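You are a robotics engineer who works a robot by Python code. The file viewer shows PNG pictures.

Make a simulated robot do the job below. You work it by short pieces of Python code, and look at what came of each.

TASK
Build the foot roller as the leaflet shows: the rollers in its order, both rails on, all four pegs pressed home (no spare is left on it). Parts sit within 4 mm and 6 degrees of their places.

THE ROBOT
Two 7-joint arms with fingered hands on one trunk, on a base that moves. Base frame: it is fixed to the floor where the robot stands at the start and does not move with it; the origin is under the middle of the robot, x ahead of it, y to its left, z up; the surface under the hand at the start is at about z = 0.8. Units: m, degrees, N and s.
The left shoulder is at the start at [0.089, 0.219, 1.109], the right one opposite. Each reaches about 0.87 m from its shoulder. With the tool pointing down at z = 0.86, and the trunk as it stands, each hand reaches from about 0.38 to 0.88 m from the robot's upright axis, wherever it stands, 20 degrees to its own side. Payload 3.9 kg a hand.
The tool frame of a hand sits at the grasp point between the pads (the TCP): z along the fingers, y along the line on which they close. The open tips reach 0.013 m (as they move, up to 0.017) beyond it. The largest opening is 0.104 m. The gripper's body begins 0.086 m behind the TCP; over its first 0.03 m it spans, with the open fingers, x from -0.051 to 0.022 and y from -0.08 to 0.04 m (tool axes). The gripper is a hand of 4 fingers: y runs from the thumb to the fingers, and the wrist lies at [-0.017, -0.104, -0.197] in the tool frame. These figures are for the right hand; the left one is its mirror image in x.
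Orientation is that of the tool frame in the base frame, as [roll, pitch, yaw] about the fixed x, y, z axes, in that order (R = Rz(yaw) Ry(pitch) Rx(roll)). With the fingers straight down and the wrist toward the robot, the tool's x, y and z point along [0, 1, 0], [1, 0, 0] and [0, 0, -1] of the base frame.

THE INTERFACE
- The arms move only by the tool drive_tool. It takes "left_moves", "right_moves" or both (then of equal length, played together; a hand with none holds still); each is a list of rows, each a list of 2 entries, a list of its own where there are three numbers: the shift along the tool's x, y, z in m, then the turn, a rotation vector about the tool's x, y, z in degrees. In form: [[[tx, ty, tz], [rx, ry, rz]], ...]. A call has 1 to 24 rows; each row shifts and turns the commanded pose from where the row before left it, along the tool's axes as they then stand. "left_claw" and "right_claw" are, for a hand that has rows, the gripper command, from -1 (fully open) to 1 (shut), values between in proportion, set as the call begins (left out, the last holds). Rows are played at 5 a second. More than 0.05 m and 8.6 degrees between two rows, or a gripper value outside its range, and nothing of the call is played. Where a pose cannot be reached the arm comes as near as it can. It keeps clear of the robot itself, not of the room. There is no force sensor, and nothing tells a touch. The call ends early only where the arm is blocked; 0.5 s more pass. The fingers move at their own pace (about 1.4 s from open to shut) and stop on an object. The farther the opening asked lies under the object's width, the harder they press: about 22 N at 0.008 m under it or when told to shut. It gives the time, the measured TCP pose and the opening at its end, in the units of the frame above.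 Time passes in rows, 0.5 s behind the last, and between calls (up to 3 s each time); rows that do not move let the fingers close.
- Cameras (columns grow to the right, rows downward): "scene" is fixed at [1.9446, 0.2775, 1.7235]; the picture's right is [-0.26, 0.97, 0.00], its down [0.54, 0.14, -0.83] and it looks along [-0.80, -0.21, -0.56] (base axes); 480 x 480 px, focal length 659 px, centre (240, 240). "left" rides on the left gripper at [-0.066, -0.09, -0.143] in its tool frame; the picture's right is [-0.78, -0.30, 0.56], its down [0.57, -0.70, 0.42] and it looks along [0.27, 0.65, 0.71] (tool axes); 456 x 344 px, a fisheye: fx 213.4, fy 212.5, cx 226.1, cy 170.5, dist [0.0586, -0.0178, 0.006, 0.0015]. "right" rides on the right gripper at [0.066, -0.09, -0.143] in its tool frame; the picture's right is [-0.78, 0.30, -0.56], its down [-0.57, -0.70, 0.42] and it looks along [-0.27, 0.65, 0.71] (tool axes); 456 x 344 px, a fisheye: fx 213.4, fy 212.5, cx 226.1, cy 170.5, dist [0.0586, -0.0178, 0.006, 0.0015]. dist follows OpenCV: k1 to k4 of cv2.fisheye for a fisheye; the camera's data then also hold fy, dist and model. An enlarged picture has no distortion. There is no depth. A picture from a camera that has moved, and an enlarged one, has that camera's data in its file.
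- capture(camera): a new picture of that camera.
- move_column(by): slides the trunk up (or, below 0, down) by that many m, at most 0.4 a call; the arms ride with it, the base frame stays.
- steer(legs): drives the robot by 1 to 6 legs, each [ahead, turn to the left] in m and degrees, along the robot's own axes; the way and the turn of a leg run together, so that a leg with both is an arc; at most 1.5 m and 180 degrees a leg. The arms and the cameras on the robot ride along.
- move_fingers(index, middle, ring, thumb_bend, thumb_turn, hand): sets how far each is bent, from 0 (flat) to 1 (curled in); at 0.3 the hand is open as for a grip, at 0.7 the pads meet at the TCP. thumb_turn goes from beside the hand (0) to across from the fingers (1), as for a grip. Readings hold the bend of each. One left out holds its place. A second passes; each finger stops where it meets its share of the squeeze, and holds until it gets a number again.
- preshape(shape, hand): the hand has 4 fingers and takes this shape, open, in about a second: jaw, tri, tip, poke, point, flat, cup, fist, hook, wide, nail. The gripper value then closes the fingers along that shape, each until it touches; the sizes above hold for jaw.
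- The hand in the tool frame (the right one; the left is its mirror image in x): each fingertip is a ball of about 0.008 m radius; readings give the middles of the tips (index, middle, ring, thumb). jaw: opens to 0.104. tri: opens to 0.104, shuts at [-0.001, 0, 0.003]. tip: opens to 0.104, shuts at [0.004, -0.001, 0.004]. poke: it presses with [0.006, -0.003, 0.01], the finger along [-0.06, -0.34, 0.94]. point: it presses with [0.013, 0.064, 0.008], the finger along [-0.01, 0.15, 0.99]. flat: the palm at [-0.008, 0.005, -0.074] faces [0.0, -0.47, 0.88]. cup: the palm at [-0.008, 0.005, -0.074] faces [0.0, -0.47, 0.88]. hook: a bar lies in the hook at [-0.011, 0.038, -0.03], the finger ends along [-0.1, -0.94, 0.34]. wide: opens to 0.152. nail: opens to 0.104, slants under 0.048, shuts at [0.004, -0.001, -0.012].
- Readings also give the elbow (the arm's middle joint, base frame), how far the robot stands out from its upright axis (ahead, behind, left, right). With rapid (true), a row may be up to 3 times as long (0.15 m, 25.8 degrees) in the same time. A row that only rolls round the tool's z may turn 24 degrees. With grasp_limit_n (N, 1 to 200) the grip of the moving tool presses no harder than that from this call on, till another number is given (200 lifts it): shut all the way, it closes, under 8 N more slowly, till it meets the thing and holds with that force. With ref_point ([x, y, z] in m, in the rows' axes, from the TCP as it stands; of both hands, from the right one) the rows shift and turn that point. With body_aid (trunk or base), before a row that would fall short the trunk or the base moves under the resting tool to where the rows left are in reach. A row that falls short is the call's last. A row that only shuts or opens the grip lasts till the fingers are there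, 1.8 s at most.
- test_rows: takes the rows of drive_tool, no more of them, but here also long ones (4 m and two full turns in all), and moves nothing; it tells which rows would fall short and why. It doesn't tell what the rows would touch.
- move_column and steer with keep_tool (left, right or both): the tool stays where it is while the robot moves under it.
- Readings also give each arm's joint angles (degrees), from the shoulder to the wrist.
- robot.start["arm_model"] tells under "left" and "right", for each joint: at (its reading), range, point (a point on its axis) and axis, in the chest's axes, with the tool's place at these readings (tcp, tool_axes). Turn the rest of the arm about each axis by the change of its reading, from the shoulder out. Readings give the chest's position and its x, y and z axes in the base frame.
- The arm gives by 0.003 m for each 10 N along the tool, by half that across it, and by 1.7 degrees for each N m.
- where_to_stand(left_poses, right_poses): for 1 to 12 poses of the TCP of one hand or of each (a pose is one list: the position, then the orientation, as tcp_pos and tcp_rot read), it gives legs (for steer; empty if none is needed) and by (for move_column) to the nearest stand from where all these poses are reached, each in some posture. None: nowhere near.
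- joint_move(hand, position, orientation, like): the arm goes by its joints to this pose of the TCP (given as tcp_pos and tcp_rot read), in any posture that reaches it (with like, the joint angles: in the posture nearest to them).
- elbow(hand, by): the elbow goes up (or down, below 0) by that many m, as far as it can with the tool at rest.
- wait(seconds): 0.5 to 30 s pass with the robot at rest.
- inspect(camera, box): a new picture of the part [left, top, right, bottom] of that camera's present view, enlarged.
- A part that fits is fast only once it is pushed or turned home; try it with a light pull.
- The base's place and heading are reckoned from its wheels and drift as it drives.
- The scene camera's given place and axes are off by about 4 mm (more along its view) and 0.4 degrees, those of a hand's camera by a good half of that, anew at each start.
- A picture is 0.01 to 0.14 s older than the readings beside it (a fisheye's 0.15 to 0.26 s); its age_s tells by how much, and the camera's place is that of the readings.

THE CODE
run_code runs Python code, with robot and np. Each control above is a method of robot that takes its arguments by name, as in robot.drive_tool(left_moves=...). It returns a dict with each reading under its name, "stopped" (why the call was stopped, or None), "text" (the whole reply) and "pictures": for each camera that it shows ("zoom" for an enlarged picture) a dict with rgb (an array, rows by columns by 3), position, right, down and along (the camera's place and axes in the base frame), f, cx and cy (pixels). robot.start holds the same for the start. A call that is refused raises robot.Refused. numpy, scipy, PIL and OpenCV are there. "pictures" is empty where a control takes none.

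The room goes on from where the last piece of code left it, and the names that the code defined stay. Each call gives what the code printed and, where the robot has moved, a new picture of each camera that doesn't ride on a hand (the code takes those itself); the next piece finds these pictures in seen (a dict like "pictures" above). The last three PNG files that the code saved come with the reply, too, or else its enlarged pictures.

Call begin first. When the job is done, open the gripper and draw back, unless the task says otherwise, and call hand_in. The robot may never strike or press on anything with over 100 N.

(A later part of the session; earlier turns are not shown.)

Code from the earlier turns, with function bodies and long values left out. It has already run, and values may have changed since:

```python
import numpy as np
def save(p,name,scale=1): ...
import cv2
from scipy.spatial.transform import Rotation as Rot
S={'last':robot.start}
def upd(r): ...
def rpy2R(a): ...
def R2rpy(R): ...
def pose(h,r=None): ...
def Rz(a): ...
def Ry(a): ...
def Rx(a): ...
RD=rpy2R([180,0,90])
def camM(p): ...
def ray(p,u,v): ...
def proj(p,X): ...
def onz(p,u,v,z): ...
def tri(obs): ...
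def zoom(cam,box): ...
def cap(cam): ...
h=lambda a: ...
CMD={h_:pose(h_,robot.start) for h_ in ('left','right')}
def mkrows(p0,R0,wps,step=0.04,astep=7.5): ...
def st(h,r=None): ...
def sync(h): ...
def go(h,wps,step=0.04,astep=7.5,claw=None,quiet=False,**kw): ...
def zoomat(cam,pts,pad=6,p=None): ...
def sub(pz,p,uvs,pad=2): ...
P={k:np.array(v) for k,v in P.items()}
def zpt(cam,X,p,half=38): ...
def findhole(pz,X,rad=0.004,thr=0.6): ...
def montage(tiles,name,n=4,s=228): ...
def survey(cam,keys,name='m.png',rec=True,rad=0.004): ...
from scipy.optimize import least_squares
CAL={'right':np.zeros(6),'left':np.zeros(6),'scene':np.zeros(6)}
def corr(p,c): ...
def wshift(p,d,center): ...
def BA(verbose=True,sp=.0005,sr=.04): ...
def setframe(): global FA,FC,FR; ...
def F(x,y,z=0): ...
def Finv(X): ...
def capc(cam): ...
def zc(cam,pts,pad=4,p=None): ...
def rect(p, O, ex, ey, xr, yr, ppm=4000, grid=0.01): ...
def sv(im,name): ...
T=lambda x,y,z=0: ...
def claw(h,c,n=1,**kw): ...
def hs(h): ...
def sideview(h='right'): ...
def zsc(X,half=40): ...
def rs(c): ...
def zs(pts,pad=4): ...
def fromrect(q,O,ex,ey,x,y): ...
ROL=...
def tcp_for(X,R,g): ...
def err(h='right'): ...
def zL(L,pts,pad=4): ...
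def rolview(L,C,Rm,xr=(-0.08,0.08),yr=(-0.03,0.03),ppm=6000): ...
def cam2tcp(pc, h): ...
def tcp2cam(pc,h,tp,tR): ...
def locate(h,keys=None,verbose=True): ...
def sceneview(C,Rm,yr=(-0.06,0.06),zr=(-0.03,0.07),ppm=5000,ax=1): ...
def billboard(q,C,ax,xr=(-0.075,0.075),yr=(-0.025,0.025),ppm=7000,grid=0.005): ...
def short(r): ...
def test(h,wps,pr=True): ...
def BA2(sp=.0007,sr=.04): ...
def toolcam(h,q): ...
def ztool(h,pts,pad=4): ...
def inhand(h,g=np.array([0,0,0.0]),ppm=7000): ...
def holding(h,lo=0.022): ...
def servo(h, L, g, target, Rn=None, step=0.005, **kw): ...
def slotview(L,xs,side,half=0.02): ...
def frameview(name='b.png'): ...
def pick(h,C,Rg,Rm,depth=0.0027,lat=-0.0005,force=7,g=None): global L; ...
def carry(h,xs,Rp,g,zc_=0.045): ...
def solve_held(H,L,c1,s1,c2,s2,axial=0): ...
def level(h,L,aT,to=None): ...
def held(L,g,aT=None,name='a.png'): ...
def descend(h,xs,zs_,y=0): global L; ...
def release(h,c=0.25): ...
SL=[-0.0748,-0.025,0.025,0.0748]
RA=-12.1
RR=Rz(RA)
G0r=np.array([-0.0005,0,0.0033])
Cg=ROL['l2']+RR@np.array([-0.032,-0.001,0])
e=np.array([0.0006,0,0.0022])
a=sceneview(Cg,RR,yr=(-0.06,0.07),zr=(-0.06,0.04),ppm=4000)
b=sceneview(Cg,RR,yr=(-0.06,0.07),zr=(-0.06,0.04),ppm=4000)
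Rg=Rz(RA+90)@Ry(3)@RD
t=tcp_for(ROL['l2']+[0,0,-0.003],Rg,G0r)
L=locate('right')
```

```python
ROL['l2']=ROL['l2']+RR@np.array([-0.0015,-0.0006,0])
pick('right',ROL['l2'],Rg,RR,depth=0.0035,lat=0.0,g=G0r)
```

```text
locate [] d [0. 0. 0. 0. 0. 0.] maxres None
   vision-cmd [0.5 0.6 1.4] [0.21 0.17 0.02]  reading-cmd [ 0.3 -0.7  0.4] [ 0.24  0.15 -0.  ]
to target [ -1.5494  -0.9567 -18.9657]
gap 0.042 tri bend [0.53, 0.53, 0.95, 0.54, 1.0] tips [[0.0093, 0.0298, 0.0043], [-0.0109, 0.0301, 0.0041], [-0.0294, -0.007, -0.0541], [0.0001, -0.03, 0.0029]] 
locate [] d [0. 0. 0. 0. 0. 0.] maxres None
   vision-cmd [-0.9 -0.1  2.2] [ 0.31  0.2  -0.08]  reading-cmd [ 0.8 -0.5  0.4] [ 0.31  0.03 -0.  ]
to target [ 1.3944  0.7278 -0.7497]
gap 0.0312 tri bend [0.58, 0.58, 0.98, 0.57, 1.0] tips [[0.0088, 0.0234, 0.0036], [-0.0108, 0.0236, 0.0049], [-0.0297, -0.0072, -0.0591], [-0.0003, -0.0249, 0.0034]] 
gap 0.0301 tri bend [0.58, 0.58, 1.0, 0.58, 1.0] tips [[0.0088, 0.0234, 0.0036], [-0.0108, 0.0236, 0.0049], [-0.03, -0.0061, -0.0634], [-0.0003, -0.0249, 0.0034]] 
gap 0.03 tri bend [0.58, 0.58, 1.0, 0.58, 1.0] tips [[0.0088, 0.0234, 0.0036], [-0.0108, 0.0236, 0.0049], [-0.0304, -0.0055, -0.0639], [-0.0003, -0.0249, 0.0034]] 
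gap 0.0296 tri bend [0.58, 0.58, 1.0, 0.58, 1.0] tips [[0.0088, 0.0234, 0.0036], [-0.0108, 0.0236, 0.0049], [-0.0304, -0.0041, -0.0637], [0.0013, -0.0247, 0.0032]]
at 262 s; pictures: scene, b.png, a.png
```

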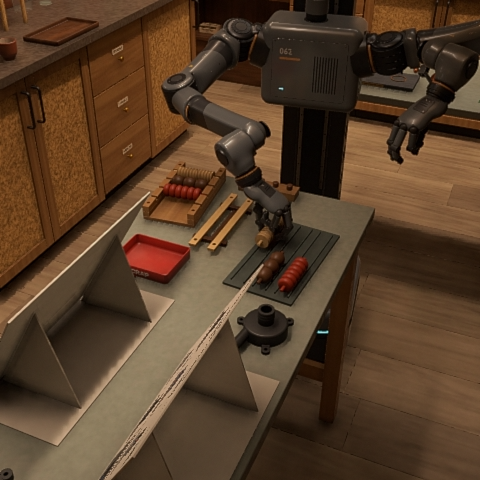

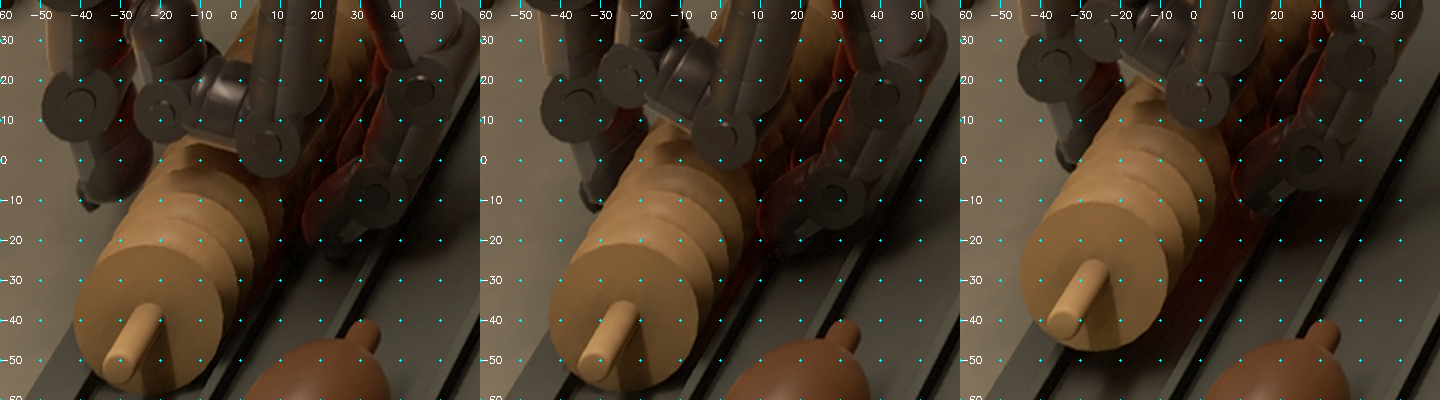

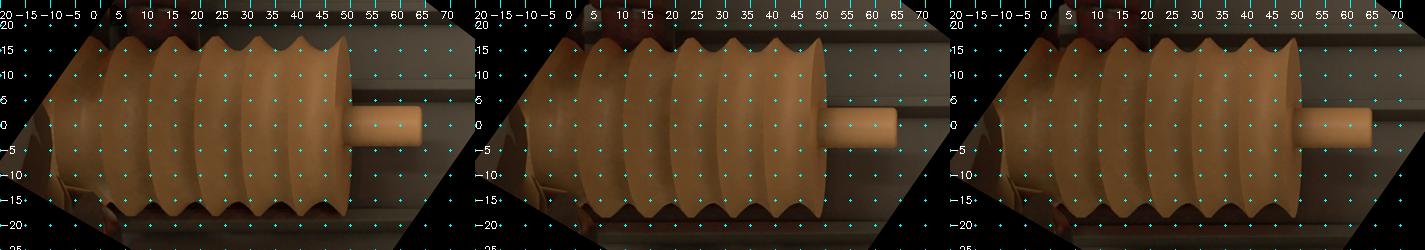

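```python
gR=np.array([-0.0015,-0.0003,0.0003]); Rp=Rz(FA)@Ry(27)@RD
if test('right',[(CMD['right'][0]+[0,0,0.06],None),(F(SL[3],0,0.05),Rp),(F(SL[3],0,-0.005),Rp)]):
    carry('right',SL[3],Rp,gR,zc_=0.052)
    upd(robot.wait(seconds=0.5)); L=locate('right')
    servo('right',L,gR,F(SL[3],0,0.025)); upd(robot.wait(seconds=0.5)); L=locate('right'); H=held(L,gR)
```

```text
every row is in reach
gap 0.0301 tri bend [0.58, 0.58, 1.0, 0.58, 1.0] tips [[0.0088, 0.0234, 0.0036], [-0.0108, 0.0236, 0.0049], [-0.0304, -0.0041, -0.0637], [0.0013, -0.0247, 0.0032]] 
gap 0.0301 tri bend [0.58, 0.58, 1.0, 0.58, 1.0] tips [[0.0088, 0.0234, 0.0036], [-0.0108, 0.0236, 0.0049], [-0.0304, -0.0041, -0.0637], [0.0013, -0.0247, 0.0032]] 
right t 269.3 pos [0.5757, -0.2543, 0.8983] rot [-153.1, -0.2, 87.6] gap 0.0304 | J [65.3, 71.7, -60.2, 103.4, 83.1, -83.0, 48.2] elb [0.2691, -0.4479, 1.1136] stop: None
   err mm [ 0.7689 -2.0006  1.8959] deg [ 0.1956 -0.1084  0.0771]
gap 0.0304 tri bend [0.58, 0.58, 1.0, 0.57, 1.0] tips [[0.0088, 0.0234, 0.0036], [-0.0108, 0.0236, 0.0049], [-0.0304, -0.0041, -0.0637], [0.0001, -0.024, 0.0022]] 
locate ['F_nl', 'F_fl', 'A_n', 'A_f', 'B_n', 'B_f'] d [-0.44  0.26  0.05  0.   -0.01 -0.04] maxres 0.7
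   vision-cmd [ 0.7 -1.3  2.3] [ 0.15 -0.1   0.08]  reading-cmd [ 0.7 -0.9  2.6] [ 0.2  -0.11  0.08]
locate ['F_nl', 'F_fl', 'A_n', 'A_f', 'B_n', 'B_f'] d [-0.64  1.09  1.04  0.02 -0.03 -0.03] maxres 1.1
   vision-cmd [1.9 0.  0.3] [ 0.16 -0.09  0.1 ]  reading-cmd [ 3.  -1.   0.7] [ 0.2  -0.11  0.08]
C in frame [75.9576  1.36   23.0522] ax [-0.0017  1.      0.0029] up1 [ 0.9934 -0.0416  0.1069] up2 [-0.5368  0.0199  0.8435]
at 272 s; pictures: scene, a.png
```

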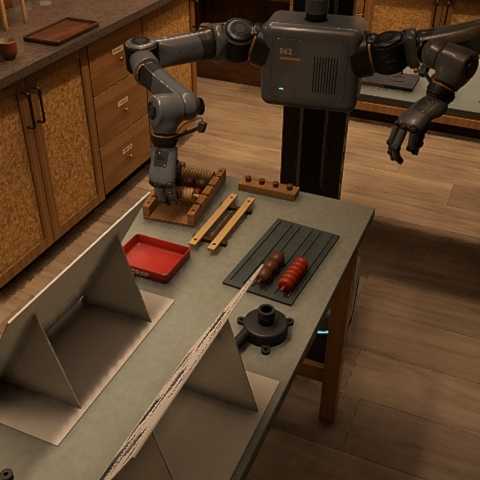

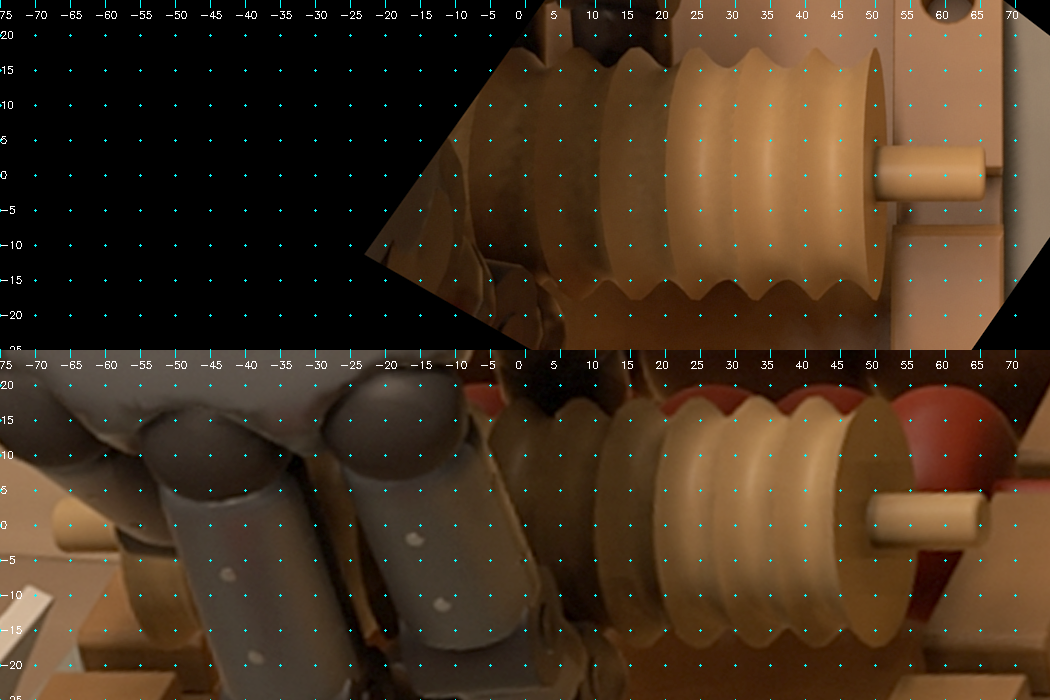

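```python
gR,aT=solve_held(H,L,0.25,0.0,0.45,0.004,-0.3)
descend('right',SL[3],(0.021,0.0185,0.0165,0.012,0.008,0.005)); H=held(L,gR,aT)
```

```text
centre in frame [76.1397  1.0585 23.7005] axis [-0.0022  1.      0.0073]
6 [73.8  0.2 21.3] [-0.0025  1.     -0.0017] 0.0302
6 [75.5 -0.3 19.5] [-0.0021  1.     -0.0025] 0.0314
6 [74.4  0.6 16.3] [0.0063 0.9999 0.0082] 0.0314
6 [75.3 -0.9 11.9] [-0.0022  1.     -0.0013] 0.0314
6 [75.4 -0.1  7.7] [-0.0024  1.      0.0003] 0.0314
5 [74.7 -0.4  4.8] [-0.0019  1.     -0.0003] 0.0314
C in frame [74.6527 -0.3813  4.8038] ax [-0.0019  1.     -0.0003] up1 [ 0.993  -0.0411  0.1112] up2 [-0.5452  0.0229  0.838 ]
at 279 s; pictures: scene, a.png
```

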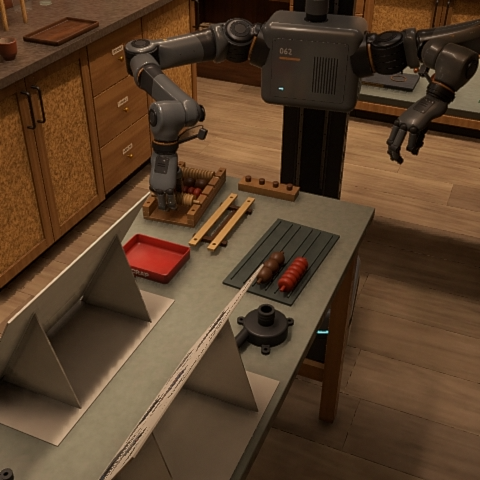

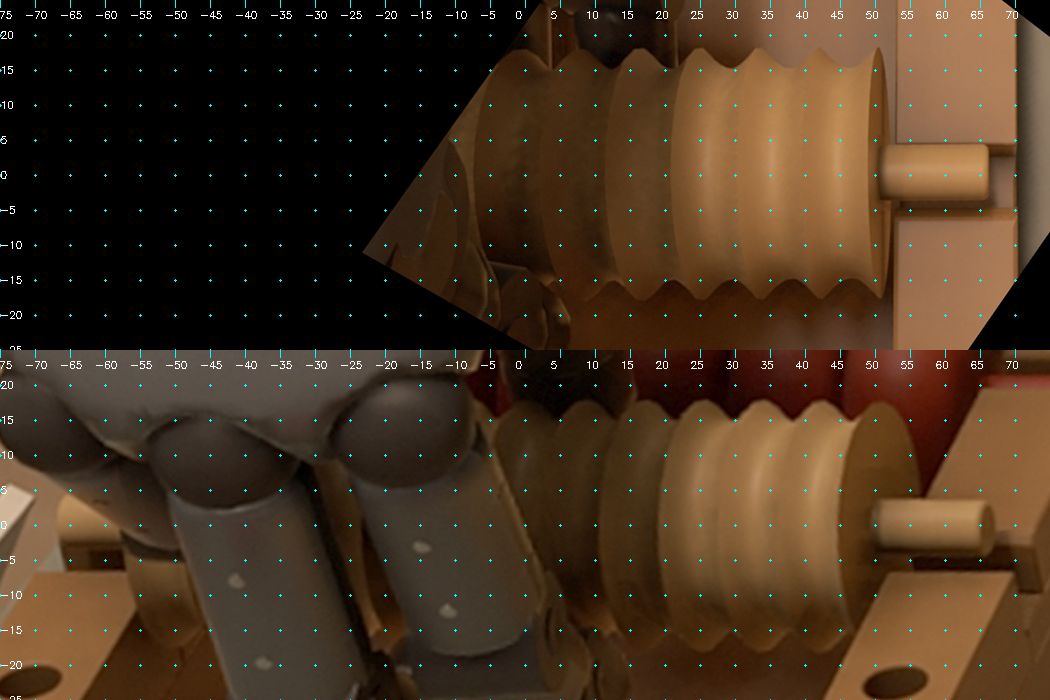

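```python
descend('right',SL[3]-0.0005,(0.001,-0.0035)); H=held(L,gR,aT)
```

```text
5 [74.7  1.1  1.2] [ 0.0063  1.     -0.    ] 0.0314
5 [74.3 -0.8 -2.4] [-0.002   1.     -0.0015] 0.0314
C in frame [74.2843 -0.8268 -2.412 ] ax [-0.002   1.     -0.0015] up1 [ 0.993  -0.0408  0.1105] up2 [-0.5485  0.0239  0.8358]
at 282 s; pictures: scene, a.png
```

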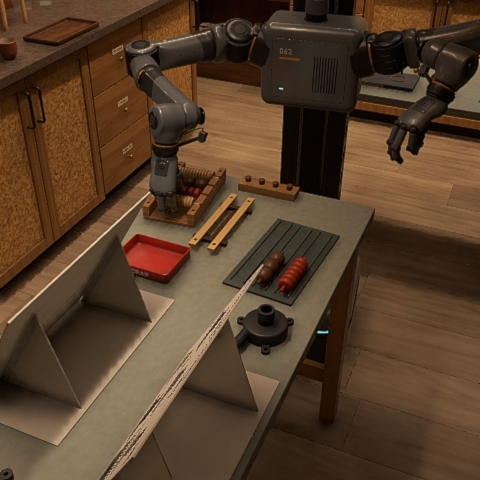

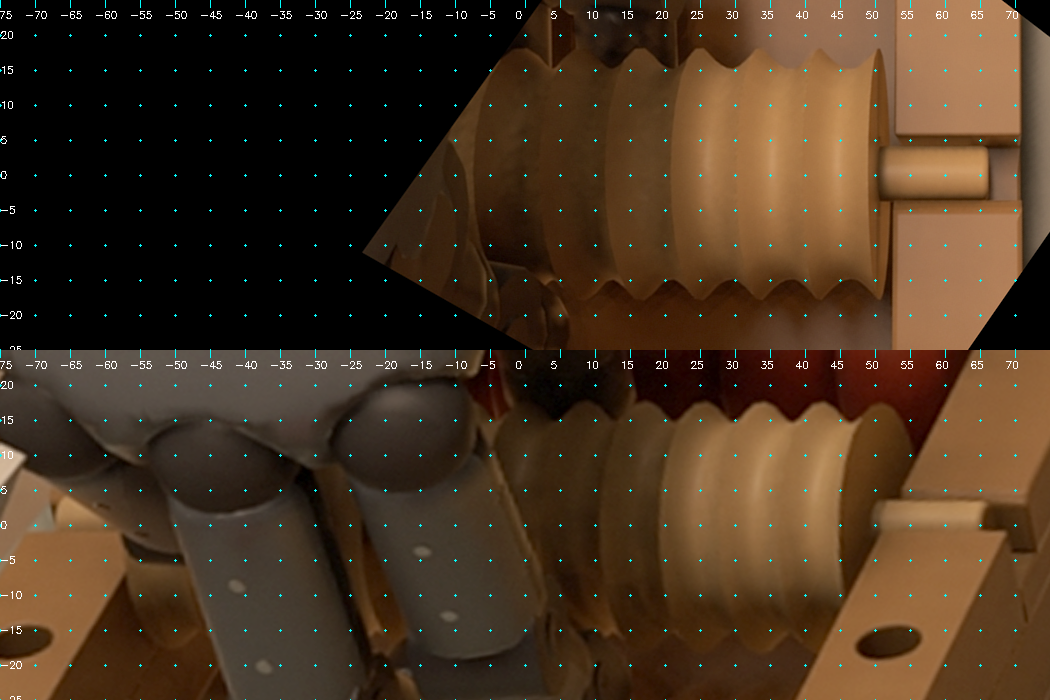

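```python
go('right',(CMD['right'][0]+[0,0,-0.0015],None),quiet=True)
release('right')
go('right',([0.57,-0.30,0.99],Rz(10)@Ry(10)@RD),step=0.03); upd(robot.wait(seconds=0.5))
L=locate('right')
def topview(L,z=0,name='a.png',xr=(-0.135,0.135),yr=(-0.08,0.08),ppm=4500):
    parts=[]
    xs=np.linspace(xr[0],xr[1],3)
    for i in range(2):
        q=zL(L,[F(x,y,z) for x in xs[i:i+2] for y in yr],pad=2); parts.append(rect(q,F(0,0,z),FR[:,0],FR[:,1],tuple(xs[i:i+2]),yr,ppm=ppm))
    sv(np.hstack(parts),name)
topview(L); frameview()
RAc=(P['A_n']+P['A_f'])/2; dA=P['A_f']-P['A_n']; AA=np.degrees(np.arctan2(dA[1],dA[0])); RAm=Rz(AA); print(RAc,AA)
parts=[]
for xr in ((-0.14,0),(0,0.14)):
    q=zL(L,[RAc+RAm@[x,y,0] for x in xr for y in (-0.03,0.08)],pad=2); parts.append(rect(q,RAc,RAm[:,0],RAm[:,1],xr,(-0.035,0.085),ppm=4500))
sv(np.hstack(parts),'c.png')
```

```text
gap 0.0375 tri bend [0.55, 0.55, 1.0, 0.53, 1.0] tips [[0.0089, 0.0252, 0.0047], [-0.0104, 0.0266, 0.0038], [-0.0304, -0.0041, -0.0637], [-0.0001, -0.0275, 0.0025]] 
gap 0.0376 tri bend [0.55, 0.55, 0.98, 0.55, 1.0] tips [[0.0097, 0.0276, 0.0027], [-0.0106, 0.029, 0.004], [-0.0304, -0.0072, -0.0586], [0.0003, -0.0272, 0.0029]] 
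right t 289.0 pos [0.571, -0.301, 0.9914] rot [-170.1, 0.0, 100.0] gap 0.0412 | J [61.8, 89.4, -49.6, 114.7, 86.5, -71.4, 33.5] elb [0.1899, -0.4886, 1.1556] stop: None
   err mm [ 1.  -1.   1.4] deg [ 0.0174 -0.0985  0.    ]
locate ['F_nl', 'F_nr', 'F_fl', 'F_fr', 'A_n', 'A_f', 'B_n', 'B_f'] d [ 0.9   0.95  0.37  0.04 -0.05  0.01] maxres 1.1
   vision-cmd [ 1.9 -0.1  2. ] [ 0.03 -0.13  0.01]  reading-cmd [ 1.8 -0.6  2.2] [ 0.02 -0.1   0.  ]
[ 0.5916 -0.1443  0.8203] -8.262739925119492
at 289 s; pictures: scene, a.png, b.png, c.png
```

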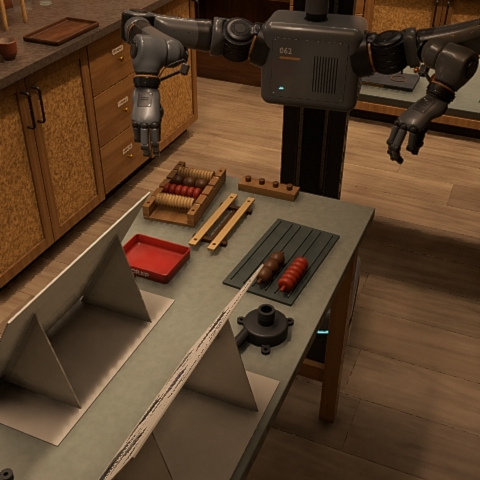

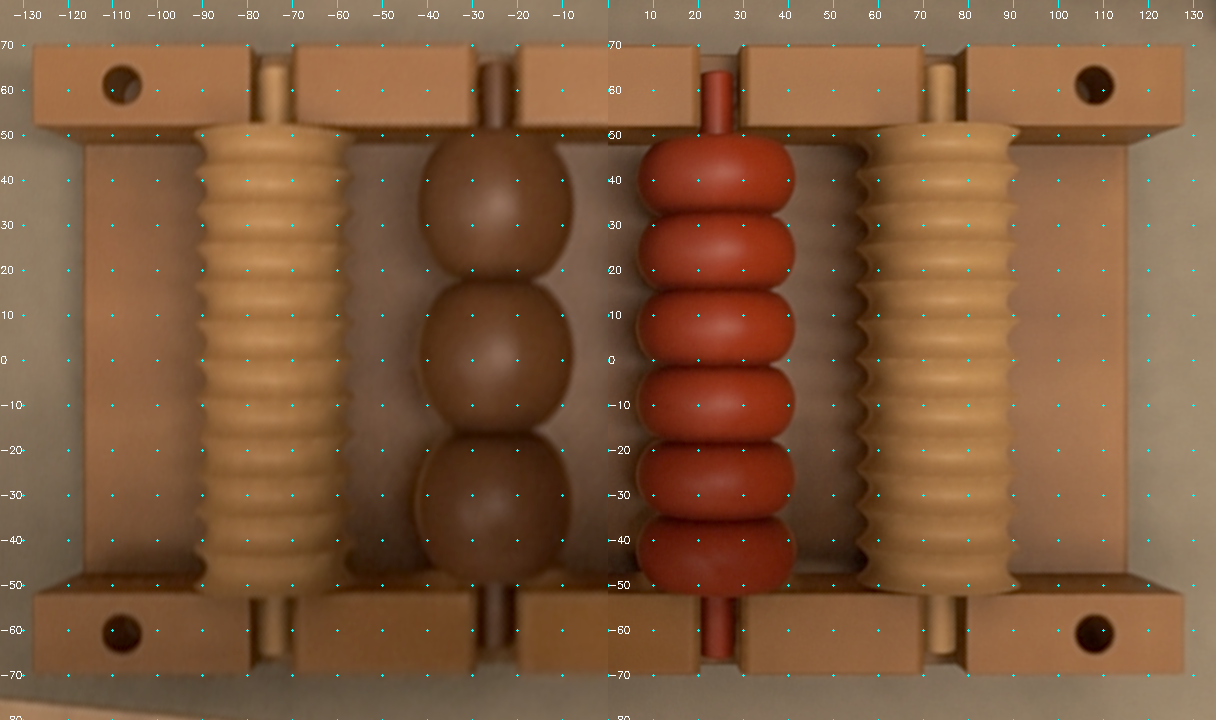

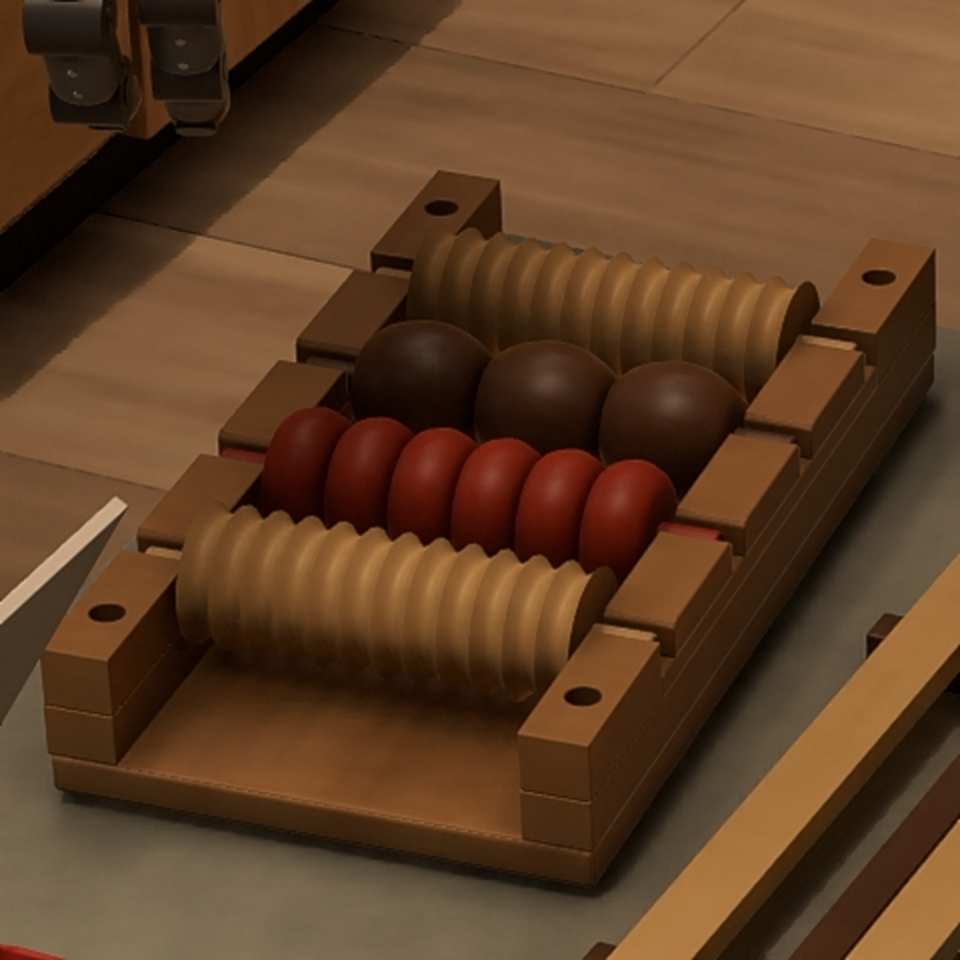

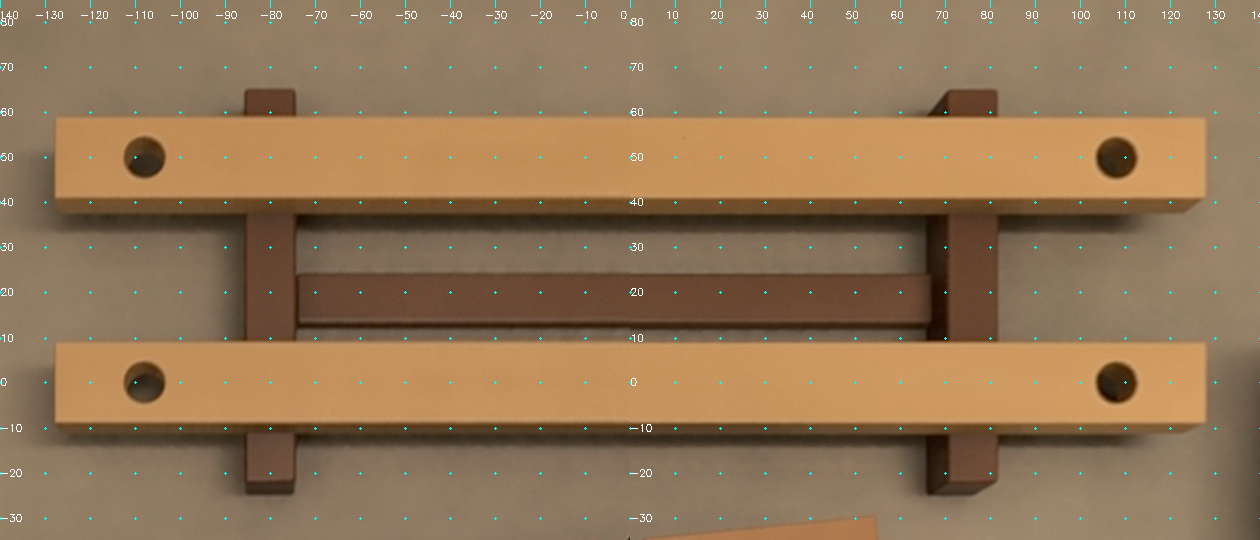

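```python
go('right',([0.52,-0.52,1.03],Rz(20)@RD),step=0.03)
RBc=(P['B_n']+P['B_f'])/2; dB=P['B_f']-P['B_n']; AB=np.degrees(np.arctan2(dB[1],dB[0])); RBm=Rz(AB)
Rl=Rz(AB-90)@RD; Rpl=Rz(FA-90)@RD
GR=np.array([0.0003,0,0.0])   # rail's top middle, in the tool frame
t=tcp_for(RBc,Rl,GR)
ok=test('left',[(t+[0,0,0.08],Rl),(t,Rl),(t+[0,0,0.06],Rl),(F(0,-0.061,0.04),Rpl),(F(0,-0.061,0.008),Rpl)])
if ok:
    go('left',[([0.56,0.05,0.98],Rz(-80)@RD),(t+[0,0,0.08],Rl),(t+[0,0,0.03],Rl)],step=0.03,claw=0.45); upd(robot.wait(seconds=0.5)); hs('left')
    L=locate('left'); print('to target',(t-L['p'])*1000); save(L['cap'],'r.png',2)
```

```text
right t 291.5 pos [0.5227, -0.5219, 1.0287] rot [179.8, -0.1, 110.0] gap 0.0412 | J [51.1, 114.5, -48.7, 95.4, 125.8, -57.4, -23.2] elb [0.0877, -0.4874, 1.2167] stop: None
   err mm [ 2.7 -1.9 -1.3] deg [ 0.1624 -0.1537 -0.0002]
every row is in reach
left t 295.5 pos [0.5979, -0.0956, 0.8475] rot [179.9, 0.2, -8.3] gap 0.0291 | J [79.5, 26.3, -69.6, 69.6, 109.4, -62.0, -47.6] elb [0.3761, 0.2502, 1.082] stop: None
   err mm [-0.622  -0.8104 -2.7259] deg [-0.0701  0.2123 -0.0263]
gap 0.0291 tri bend [0.59, 0.59, 0.95, 0.59, 1.0] tips [[-0.0087, 0.0216, 0.0042], [0.0108, 0.022, 0.0037], [0.0299, -0.0072, -0.0535], [0.0001, -0.0231, 0.0033]] 
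locate ['F_nl', 'F_nr', 'F_fr', 'A_n', 'B_n', 'B_f'] d [-0.49 -0.72  0.57 -0.01  0.07 -0.  ] maxres 0.6
   vision-cmd [ 0.  -0.1 -3.7] [-0.02  0.31 -0.01]  reading-cmd [-0.1 -0.7 -2.8] [-0.07  0.21 -0.03]
to target [ -0.0038   0.0875 -26.2567]
at 296 s; pictures: scene, r.png
```

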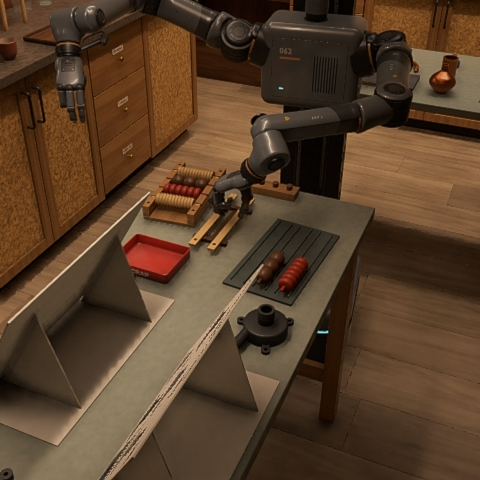

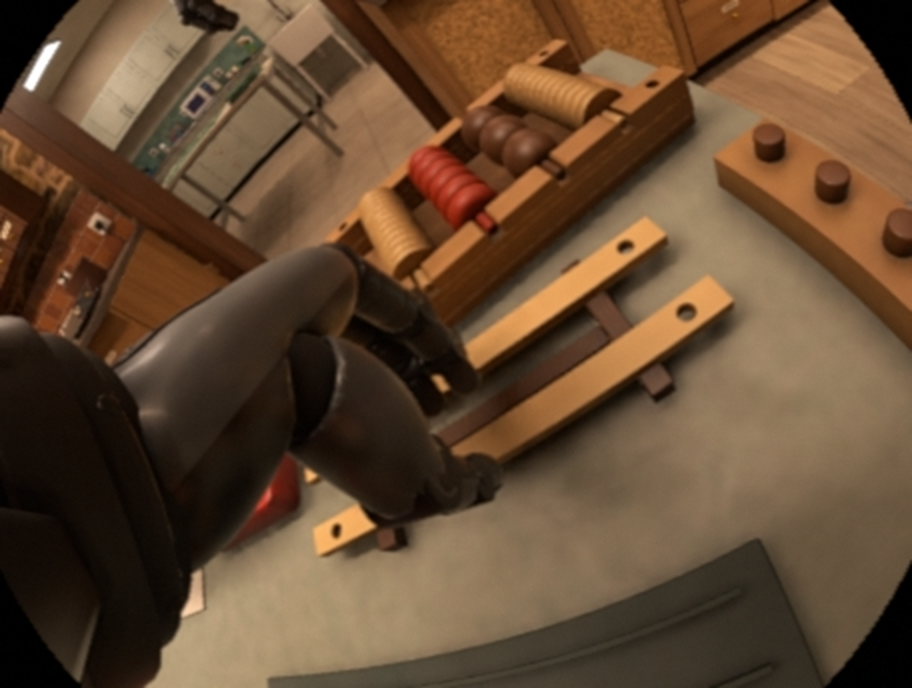

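```python
def goto_true(h,g,target,Rn=None,step=0.004,keys=None):
    global L
    servo(h,L,g,target,Rn,step=step); upd(robot.wait(seconds=0.5)); L=locate(h,keys,verbose=False)
    print(L['n'],'left to go mm',np.round((target-(L['p']+L['R']@g))*1000,1),'gap',S['last'][h+'_finger_gap'])
goto_true('left',GR,RBc+[0,0,0.008],step=0.006)
goto_true('left',GR,RBc)
a=sceneview(RBc,RBm,yr=(-0.06,0.05),zr=(-0.04,0.04),ppm=5000)
claw('left',1.0,grasp_limit_n=7); upd(robot.wait(seconds=0.7)); hs('left')
b=sceneview(RBc,RBm,yr=(-0.06,0.05),zr=(-0.04,0.04),ppm=5000)
LM=[k for k in P if not k.startswith('B_')]
go('left',(CMD['left'][0]+[0,0,0.010],None),step=0.0025,quiet=True); upd(robot.wait(seconds=1)); hs('left')
sv(np.hstack([a,b]),'a.png')
L=locate('left'); save(L['cap'],'r.png',2)
save(zs([RBc+RBm@[x,0,z] for x in (-0.13,0.13) for z in (-0.02,0.03)]),'b.png',2)
```

```text
6 left to go mm [-1.9  1.   0.7] gap 0.0291
6 left to go mm [ 0.3 -0.5 -0.3] gap 0.0293
gap 0.0148 tri bend [0.66, 0.66, 0.98, 0.63, 1.0] tips [[-0.0084, 0.0142, 0.004], [0.0108, 0.0133, 0.0035], [0.0304, -0.0069, -0.0594], [0.0006, -0.0167, 0.0029]] 
gap 0.0137 tri bend [0.66, 0.66, 1.0, 0.64, 1.0] tips [[-0.008, 0.0124, 0.0035], [0.0109, 0.013, 0.0032], [0.0304, -0.0056, -0.0635], [0.0006, -0.0167, 0.0029]] 
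gap 0.0133 tri bend [0.66, 0.66, 1.0, 0.64, 1.0] tips [[-0.008, 0.0124, 0.0035], [0.0109, 0.013, 0.0032], [0.0304, -0.0056, -0.0635], [0.0006, -0.0167, 0.0029]] 
locate ['F_nl', 'F_fr', 'A_n'] d [-0.74  0.23  2.03 -0.02  0.01 -0.  ] maxres 0.2
   vision-cmd [ 2.3 -1.1 -4.2] [ 0.01  0.35 -0.02]  reading-cmd [ 2.4 -1.4 -4.7] [-0.06  0.31 -0.03]
at 303 s; pictures: scene, a.png, r.png, b.png
```

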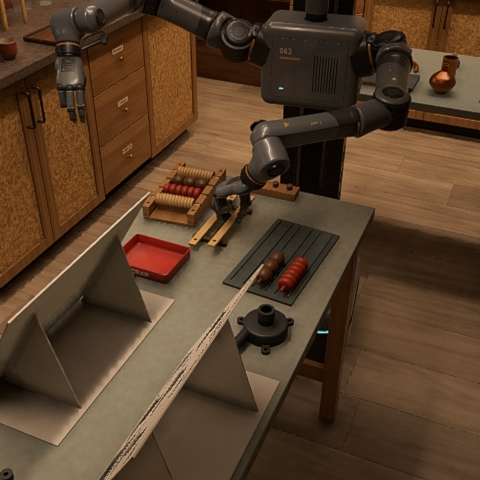

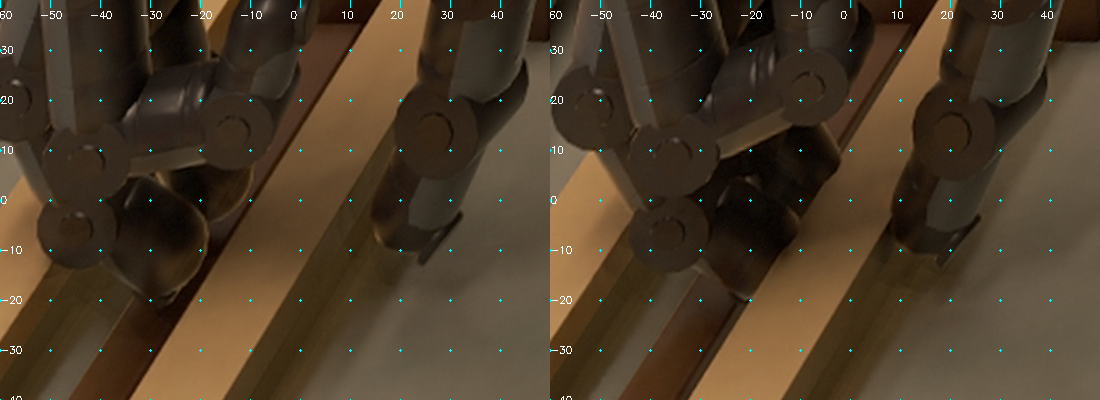

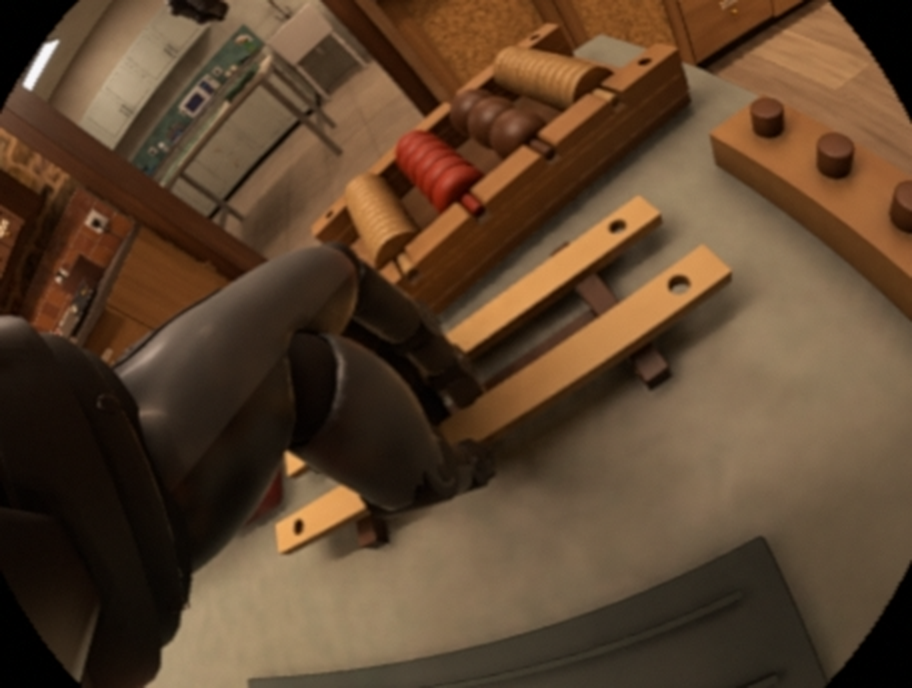

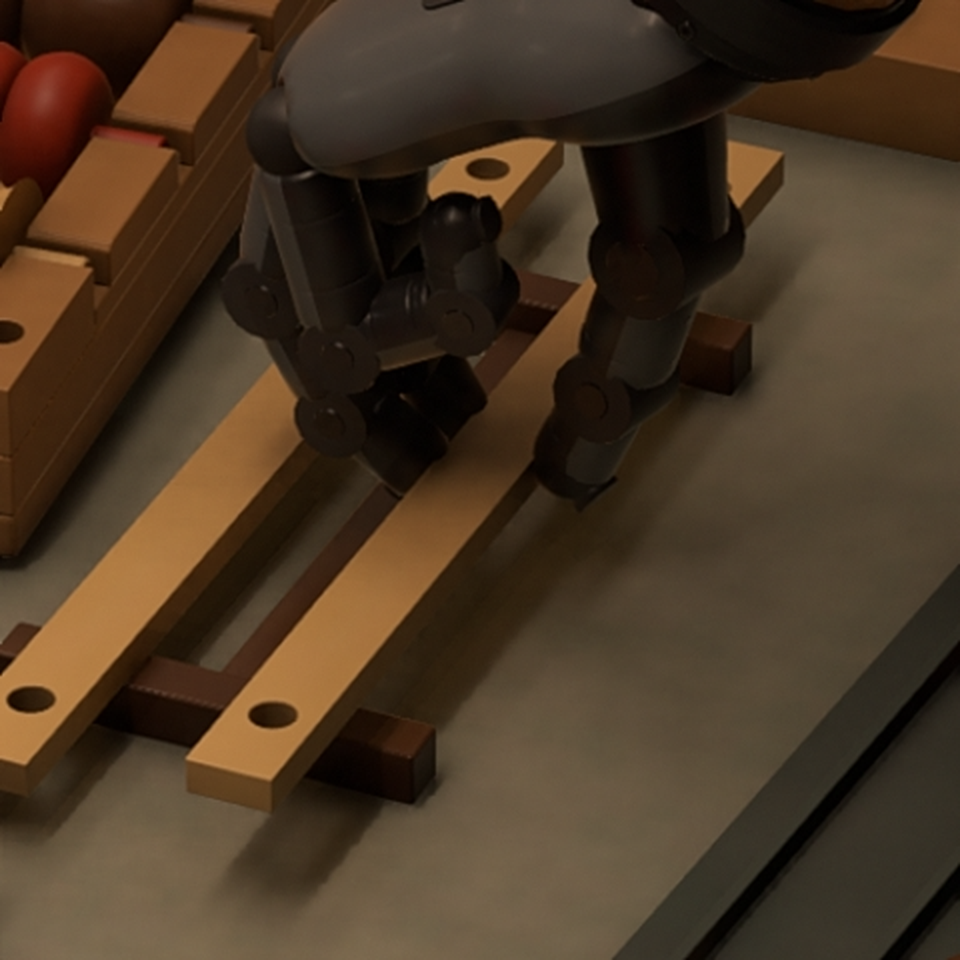

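```python
go('left',([CMD['left'][0][0],CMD['left'][0][1],0.892],None),step=0.008,quiet=True); hs('left'); holding('left',0.009)
t=tcp_for(F(0,-0.061,0.045),Rpl,GR)
go('left',(t,Rpl),step=0.015,astep=3); hs('left'); holding('left',0.009); upd(robot.wait(seconds=0.5))
def holeobs(Lc,X,rad=0.0046,tol=0.006):
    if Lc=='scene': q=corr(zsc(X,20),CAL['scene'])
    else:
        u,v=proj(Lc['cap'],X)[0]
        if not(6<u<450 and 6<v<338): return None
        q=wshift(corr(zpt(Lc['h'],X,Lc['cap']),CAL[Lc['h']]),Lc['d'],Lc['c'])
    b=findhole(q,X,rad); im=np.ascontiguousarray(q['rgb']).copy(); uu,vv=proj(q,X)[0]
    ok=bool(b) and abs(b[3]/rad-1)<0.15
    if b: cv2.ellipse(im,((b[1],b[2]),b[4],b[5]),(0,255,0) if ok else (255,0,0),1)
    x0=int(np.clip(uu-57,0,im.shape[1]-114));y0=int(np.clip(vv-57,0,im.shape[0]-114)); TILES.append(im[y0:y0+114,x0:x0+114].copy())
    return (q,b[1],b[2]) if ok else None
def railpose(cams,Hn,Hf,name='m.png'):
    global TILES; TILES=[]
    ob=[[o for o in (holeobs(c,X) for c in cams) if o] for X in (Hn,Hf)]
    def res(x):
        r=[]
        for i in range(2):
            for q,u,v in ob[i]:
                o,d=ray(q,u,v); w=x[3*i:3*i+3]-o; r+=list(np.cross(d,w)/0.0003)
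        r.append((np.linalg.norm(x[3:]-x[:3])-0.216)/0.0001)
        r+=list((x-np.concatenate([Hn,Hf]))/0.004)
        return np.array(r)
    s=least_squares(res,np.concatenate([Hn,Hf]),x_scale=0.001); montage(TILES,name,n=len(cams))
    print('obs',[len(o) for o in ob],'maxres',np.round(np.abs(s.fun[:-6]).max(),1),'near',np.round(Finv(s.x[:3])*1000,1),'far',np.round(Finv(s.x[3:])*1000,1))
    return s.x[:3],s.x[3:]
L=locate('left'); LR=locate('right')
hn=np.array([-0.108,0,0]);hf=np.array([0.108,0,0])
Xn,Xf=railpose([L,LR,'scene'],L['p']+L['R']@(GR+hn),L['p']+L['R']@(GR+hf))
frameview()
```

```text
gap 0.0124 tri bend [0.65, 0.66, 1.0, 0.65, 1.0] tips [[-0.0092, 0.0143, 0.0045], [0.0109, 0.013, 0.0032], [0.0303, -0.0038, -0.0635], [-0.0014, -0.0166, 0.0032]] 
left t 309.2 pos [0.4959, -0.3129, 0.8859] rot [-179.9, -0.1, -2.7] gap 0.0139 | J [92.8, 0.5, -74.0, 61.1, 99.7, -52.3, -18.8] elb [0.3592, 0.1047, 1.1088] stop: None
   err mm [-0.8967 -1.4226 -3.373 ] deg [ 0.0954 -0.1044 -0.2226]
gap 0.0139 tri bend [0.65, 0.66, 1.0, 0.63, 1.0] tips [[-0.0092, 0.0143, 0.0045], [0.0109, 0.013, 0.0032], [0.0303, -0.0038, -0.0635], [-0.0012, -0.0167, 0.001]] 
locate ['F_nl', 'F_nr', 'F_fr'] d [ 0.03  0.04  1.3  -0.01  0.04  0.04] maxres 1.2
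   vision-cmd [-0.  -1.  -4.1] [ 0.05 -0.07 -0.19]  reading-cmd [-0.9 -1.4 -3.5] [-0.   -0.1  -0.22]
locate ['F_nr', 'F_fr', 'A_n', 'A_f'] d [ 0.15  0.58  0.52  0.01 -0.    0.  ] maxres 0.7
   vision-cmd [ 1.2 -2.  -0.5] [-0.02 -0.05 -0.07]  reading-cmd [ 2.6 -1.7 -1.3] [-0.03  0.09 -0.1 ]
obs [1, 3] maxres 0.3 near [-107.6  -63.6   40.4] far [108.3 -58.1  41.5]
at 310 s; pictures: scene, m.png, b.png
```

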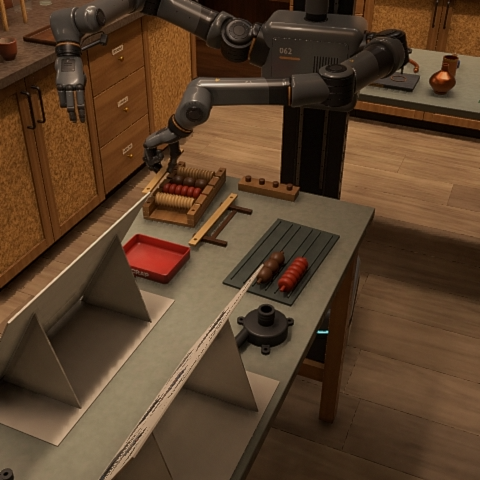

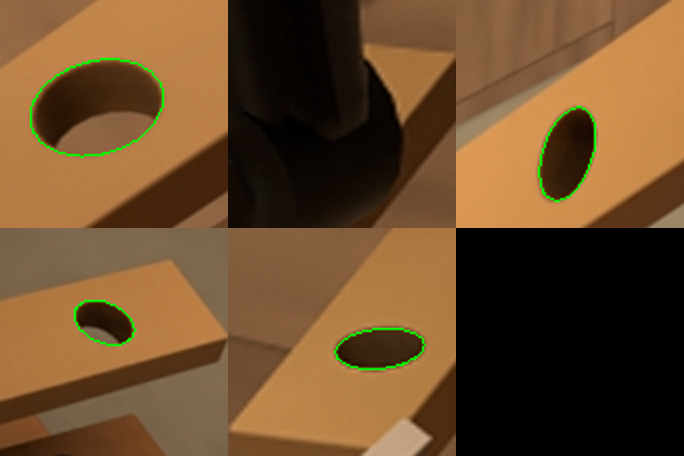

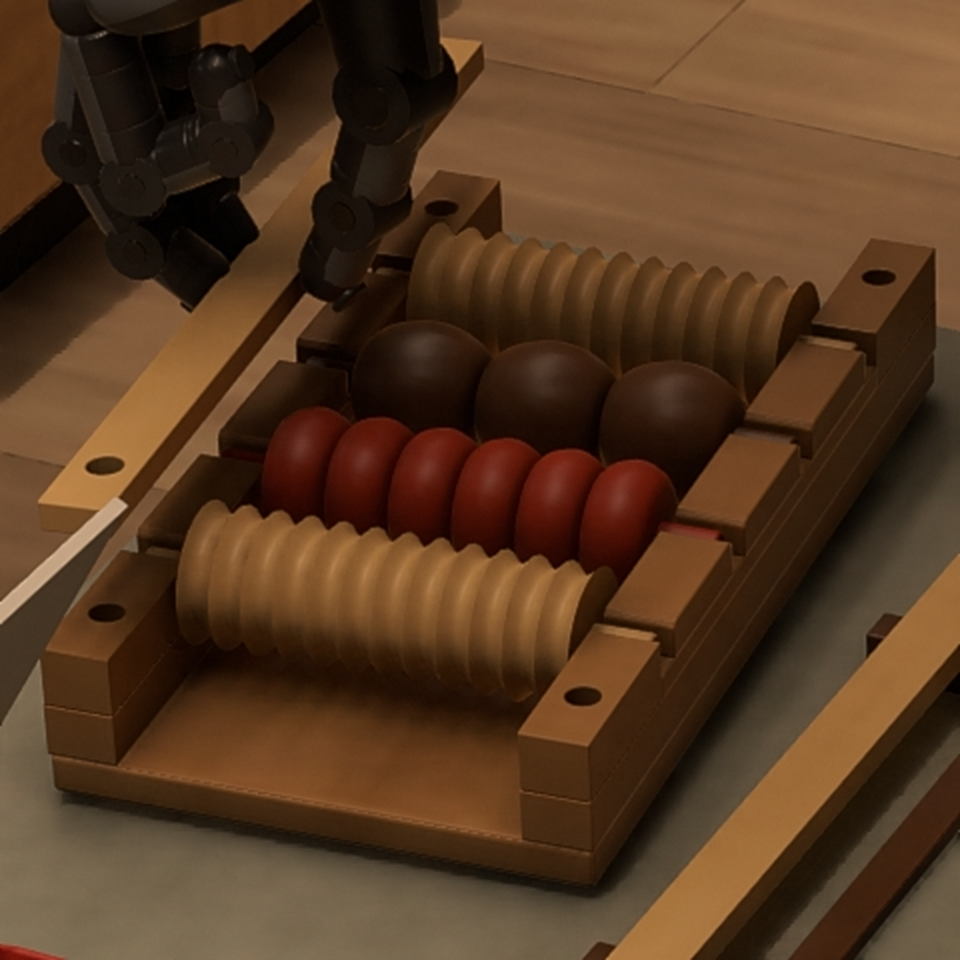

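```python
if test('right',([0.55,-0.53,1.04],Rz(55)@RD)):
    go('right',([0.55,-0.53,1.04],Rz(55)@RD),step=0.02,astep=5); upd(robot.wait(seconds=0.5))
L=locate('left'); LR=locate('right'); save(LR['cap'],'r.png',2)
Xn,Xf=railpose([L,LR,'scene'],Xn,Xf)
RT=0.008
def railstep(h,Xn,Xf,side,z,step=0.004):
    c=(Xn+Xf)/2; a=(Xf-Xn)/np.linalg.norm(Xf-Xn); w=np.cross(a,FR[:,0]); dR=Rot.from_rotvec(w).as_matrix()
    tgt=F(0,side*0.061,z); p_,R_=CMD[h]
    print('turn',np.round(np.degrees(w),2),'shift',np.round((tgt-c)*1000,1))
    go(h,(p_+(tgt-c),dR@R_),step=step,astep=1,quiet=True); upd(robot.wait(seconds=0.5))
    return F(-0.108,side*0.061,z),F(0.108,side*0.061,z)
Xn,Xf=railstep('left',Xn,Xf,-1,RT+0.016)
L=locate('left'); LR=locate('right'); Xn,Xf=railpose([L,LR,'scene'],Xn,Xf); hs('left')
```

```text
every row is in reach
right t 311.7 pos [0.5521, -0.5309, 1.0395] rot [179.5, 0.1, 145.0] gap 0.0412 | J [63.8, 90.6, -45.6, 63.0, 125.5, -89.6, -60.3] elb [0.1901, -0.4856, 1.1646] stop: None
   err mm [ 2.1 -0.9 -0.5] deg [ 0.3522 -0.3687  0.0004]
locate ['F_nl', 'F_nr', 'F_fr'] d [ 0.19  0.13  1.23 -0.01  0.05  0.04] maxres 1.3
   vision-cmd [ 0.1 -0.9 -4.1] [ 0.05 -0.06 -0.19]  reading-cmd [-1.  -1.4 -3.5] [-0.   -0.1  -0.22]
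locate ['F_nl', 'F_nr', 'F_fl', 'F_fr', 'A_n', 'A_f'] d [ 0.51 -0.87 -0.01 -0.02 -0.02 -0.  ] maxres 0.8
   vision-cmd [ 1.9 -1.2 -0.9] [ 0.42 -0.26 -0.14]  reading-cmd [ 2.1 -0.9 -0.7] [ 0.41 -0.29 -0.1 ]
obs [2, 3] maxres 0.3 near [-107.5  -63.6   40.2] far [108.4 -58.   41.5]
turn [ 0.01  0.34 -1.49] shift [ -0.5  -0.2 -16.8]
locate ['F_nl'] d [-0.39 -0.32  0.04 -0.    0.    0.01] maxres 0.1
   vision-cmd [ 0.7 -1.1 -4.7] [-0.03  0.17  0.01]  reading-cmd [ 1.7 -1.7 -3.3] [-0.08  0.16 -0.03]
locate ['F_nl', 'F_fl', 'A_n', 'A_f'] d [ 0.38 -0.5  -0.23 -0.02 -0.01 -0.01] maxres 0.5
   vision-cmd [ 1.9 -0.8 -1.2] [ 0.43 -0.25 -0.15]  reading-cmd [ 2.1 -1.  -0.7] [ 0.41 -0.29 -0.1 ]
obs [2, 2] maxres 0.5 near [-107.1  -59.3   24.1] far [108.9 -62.5  22.9]
gap 0.0134 tri bend [0.66, 0.66, 1.0, 0.63, 1.0] tips [[-0.008, 0.0128, 0.0034], [0.0109, 0.013, 0.0032], [0.0303, -0.0038, -0.0635], [0.0005, -0.017, 0.0027]]
at 314 s; pictures: scene, r.png, m.png
```

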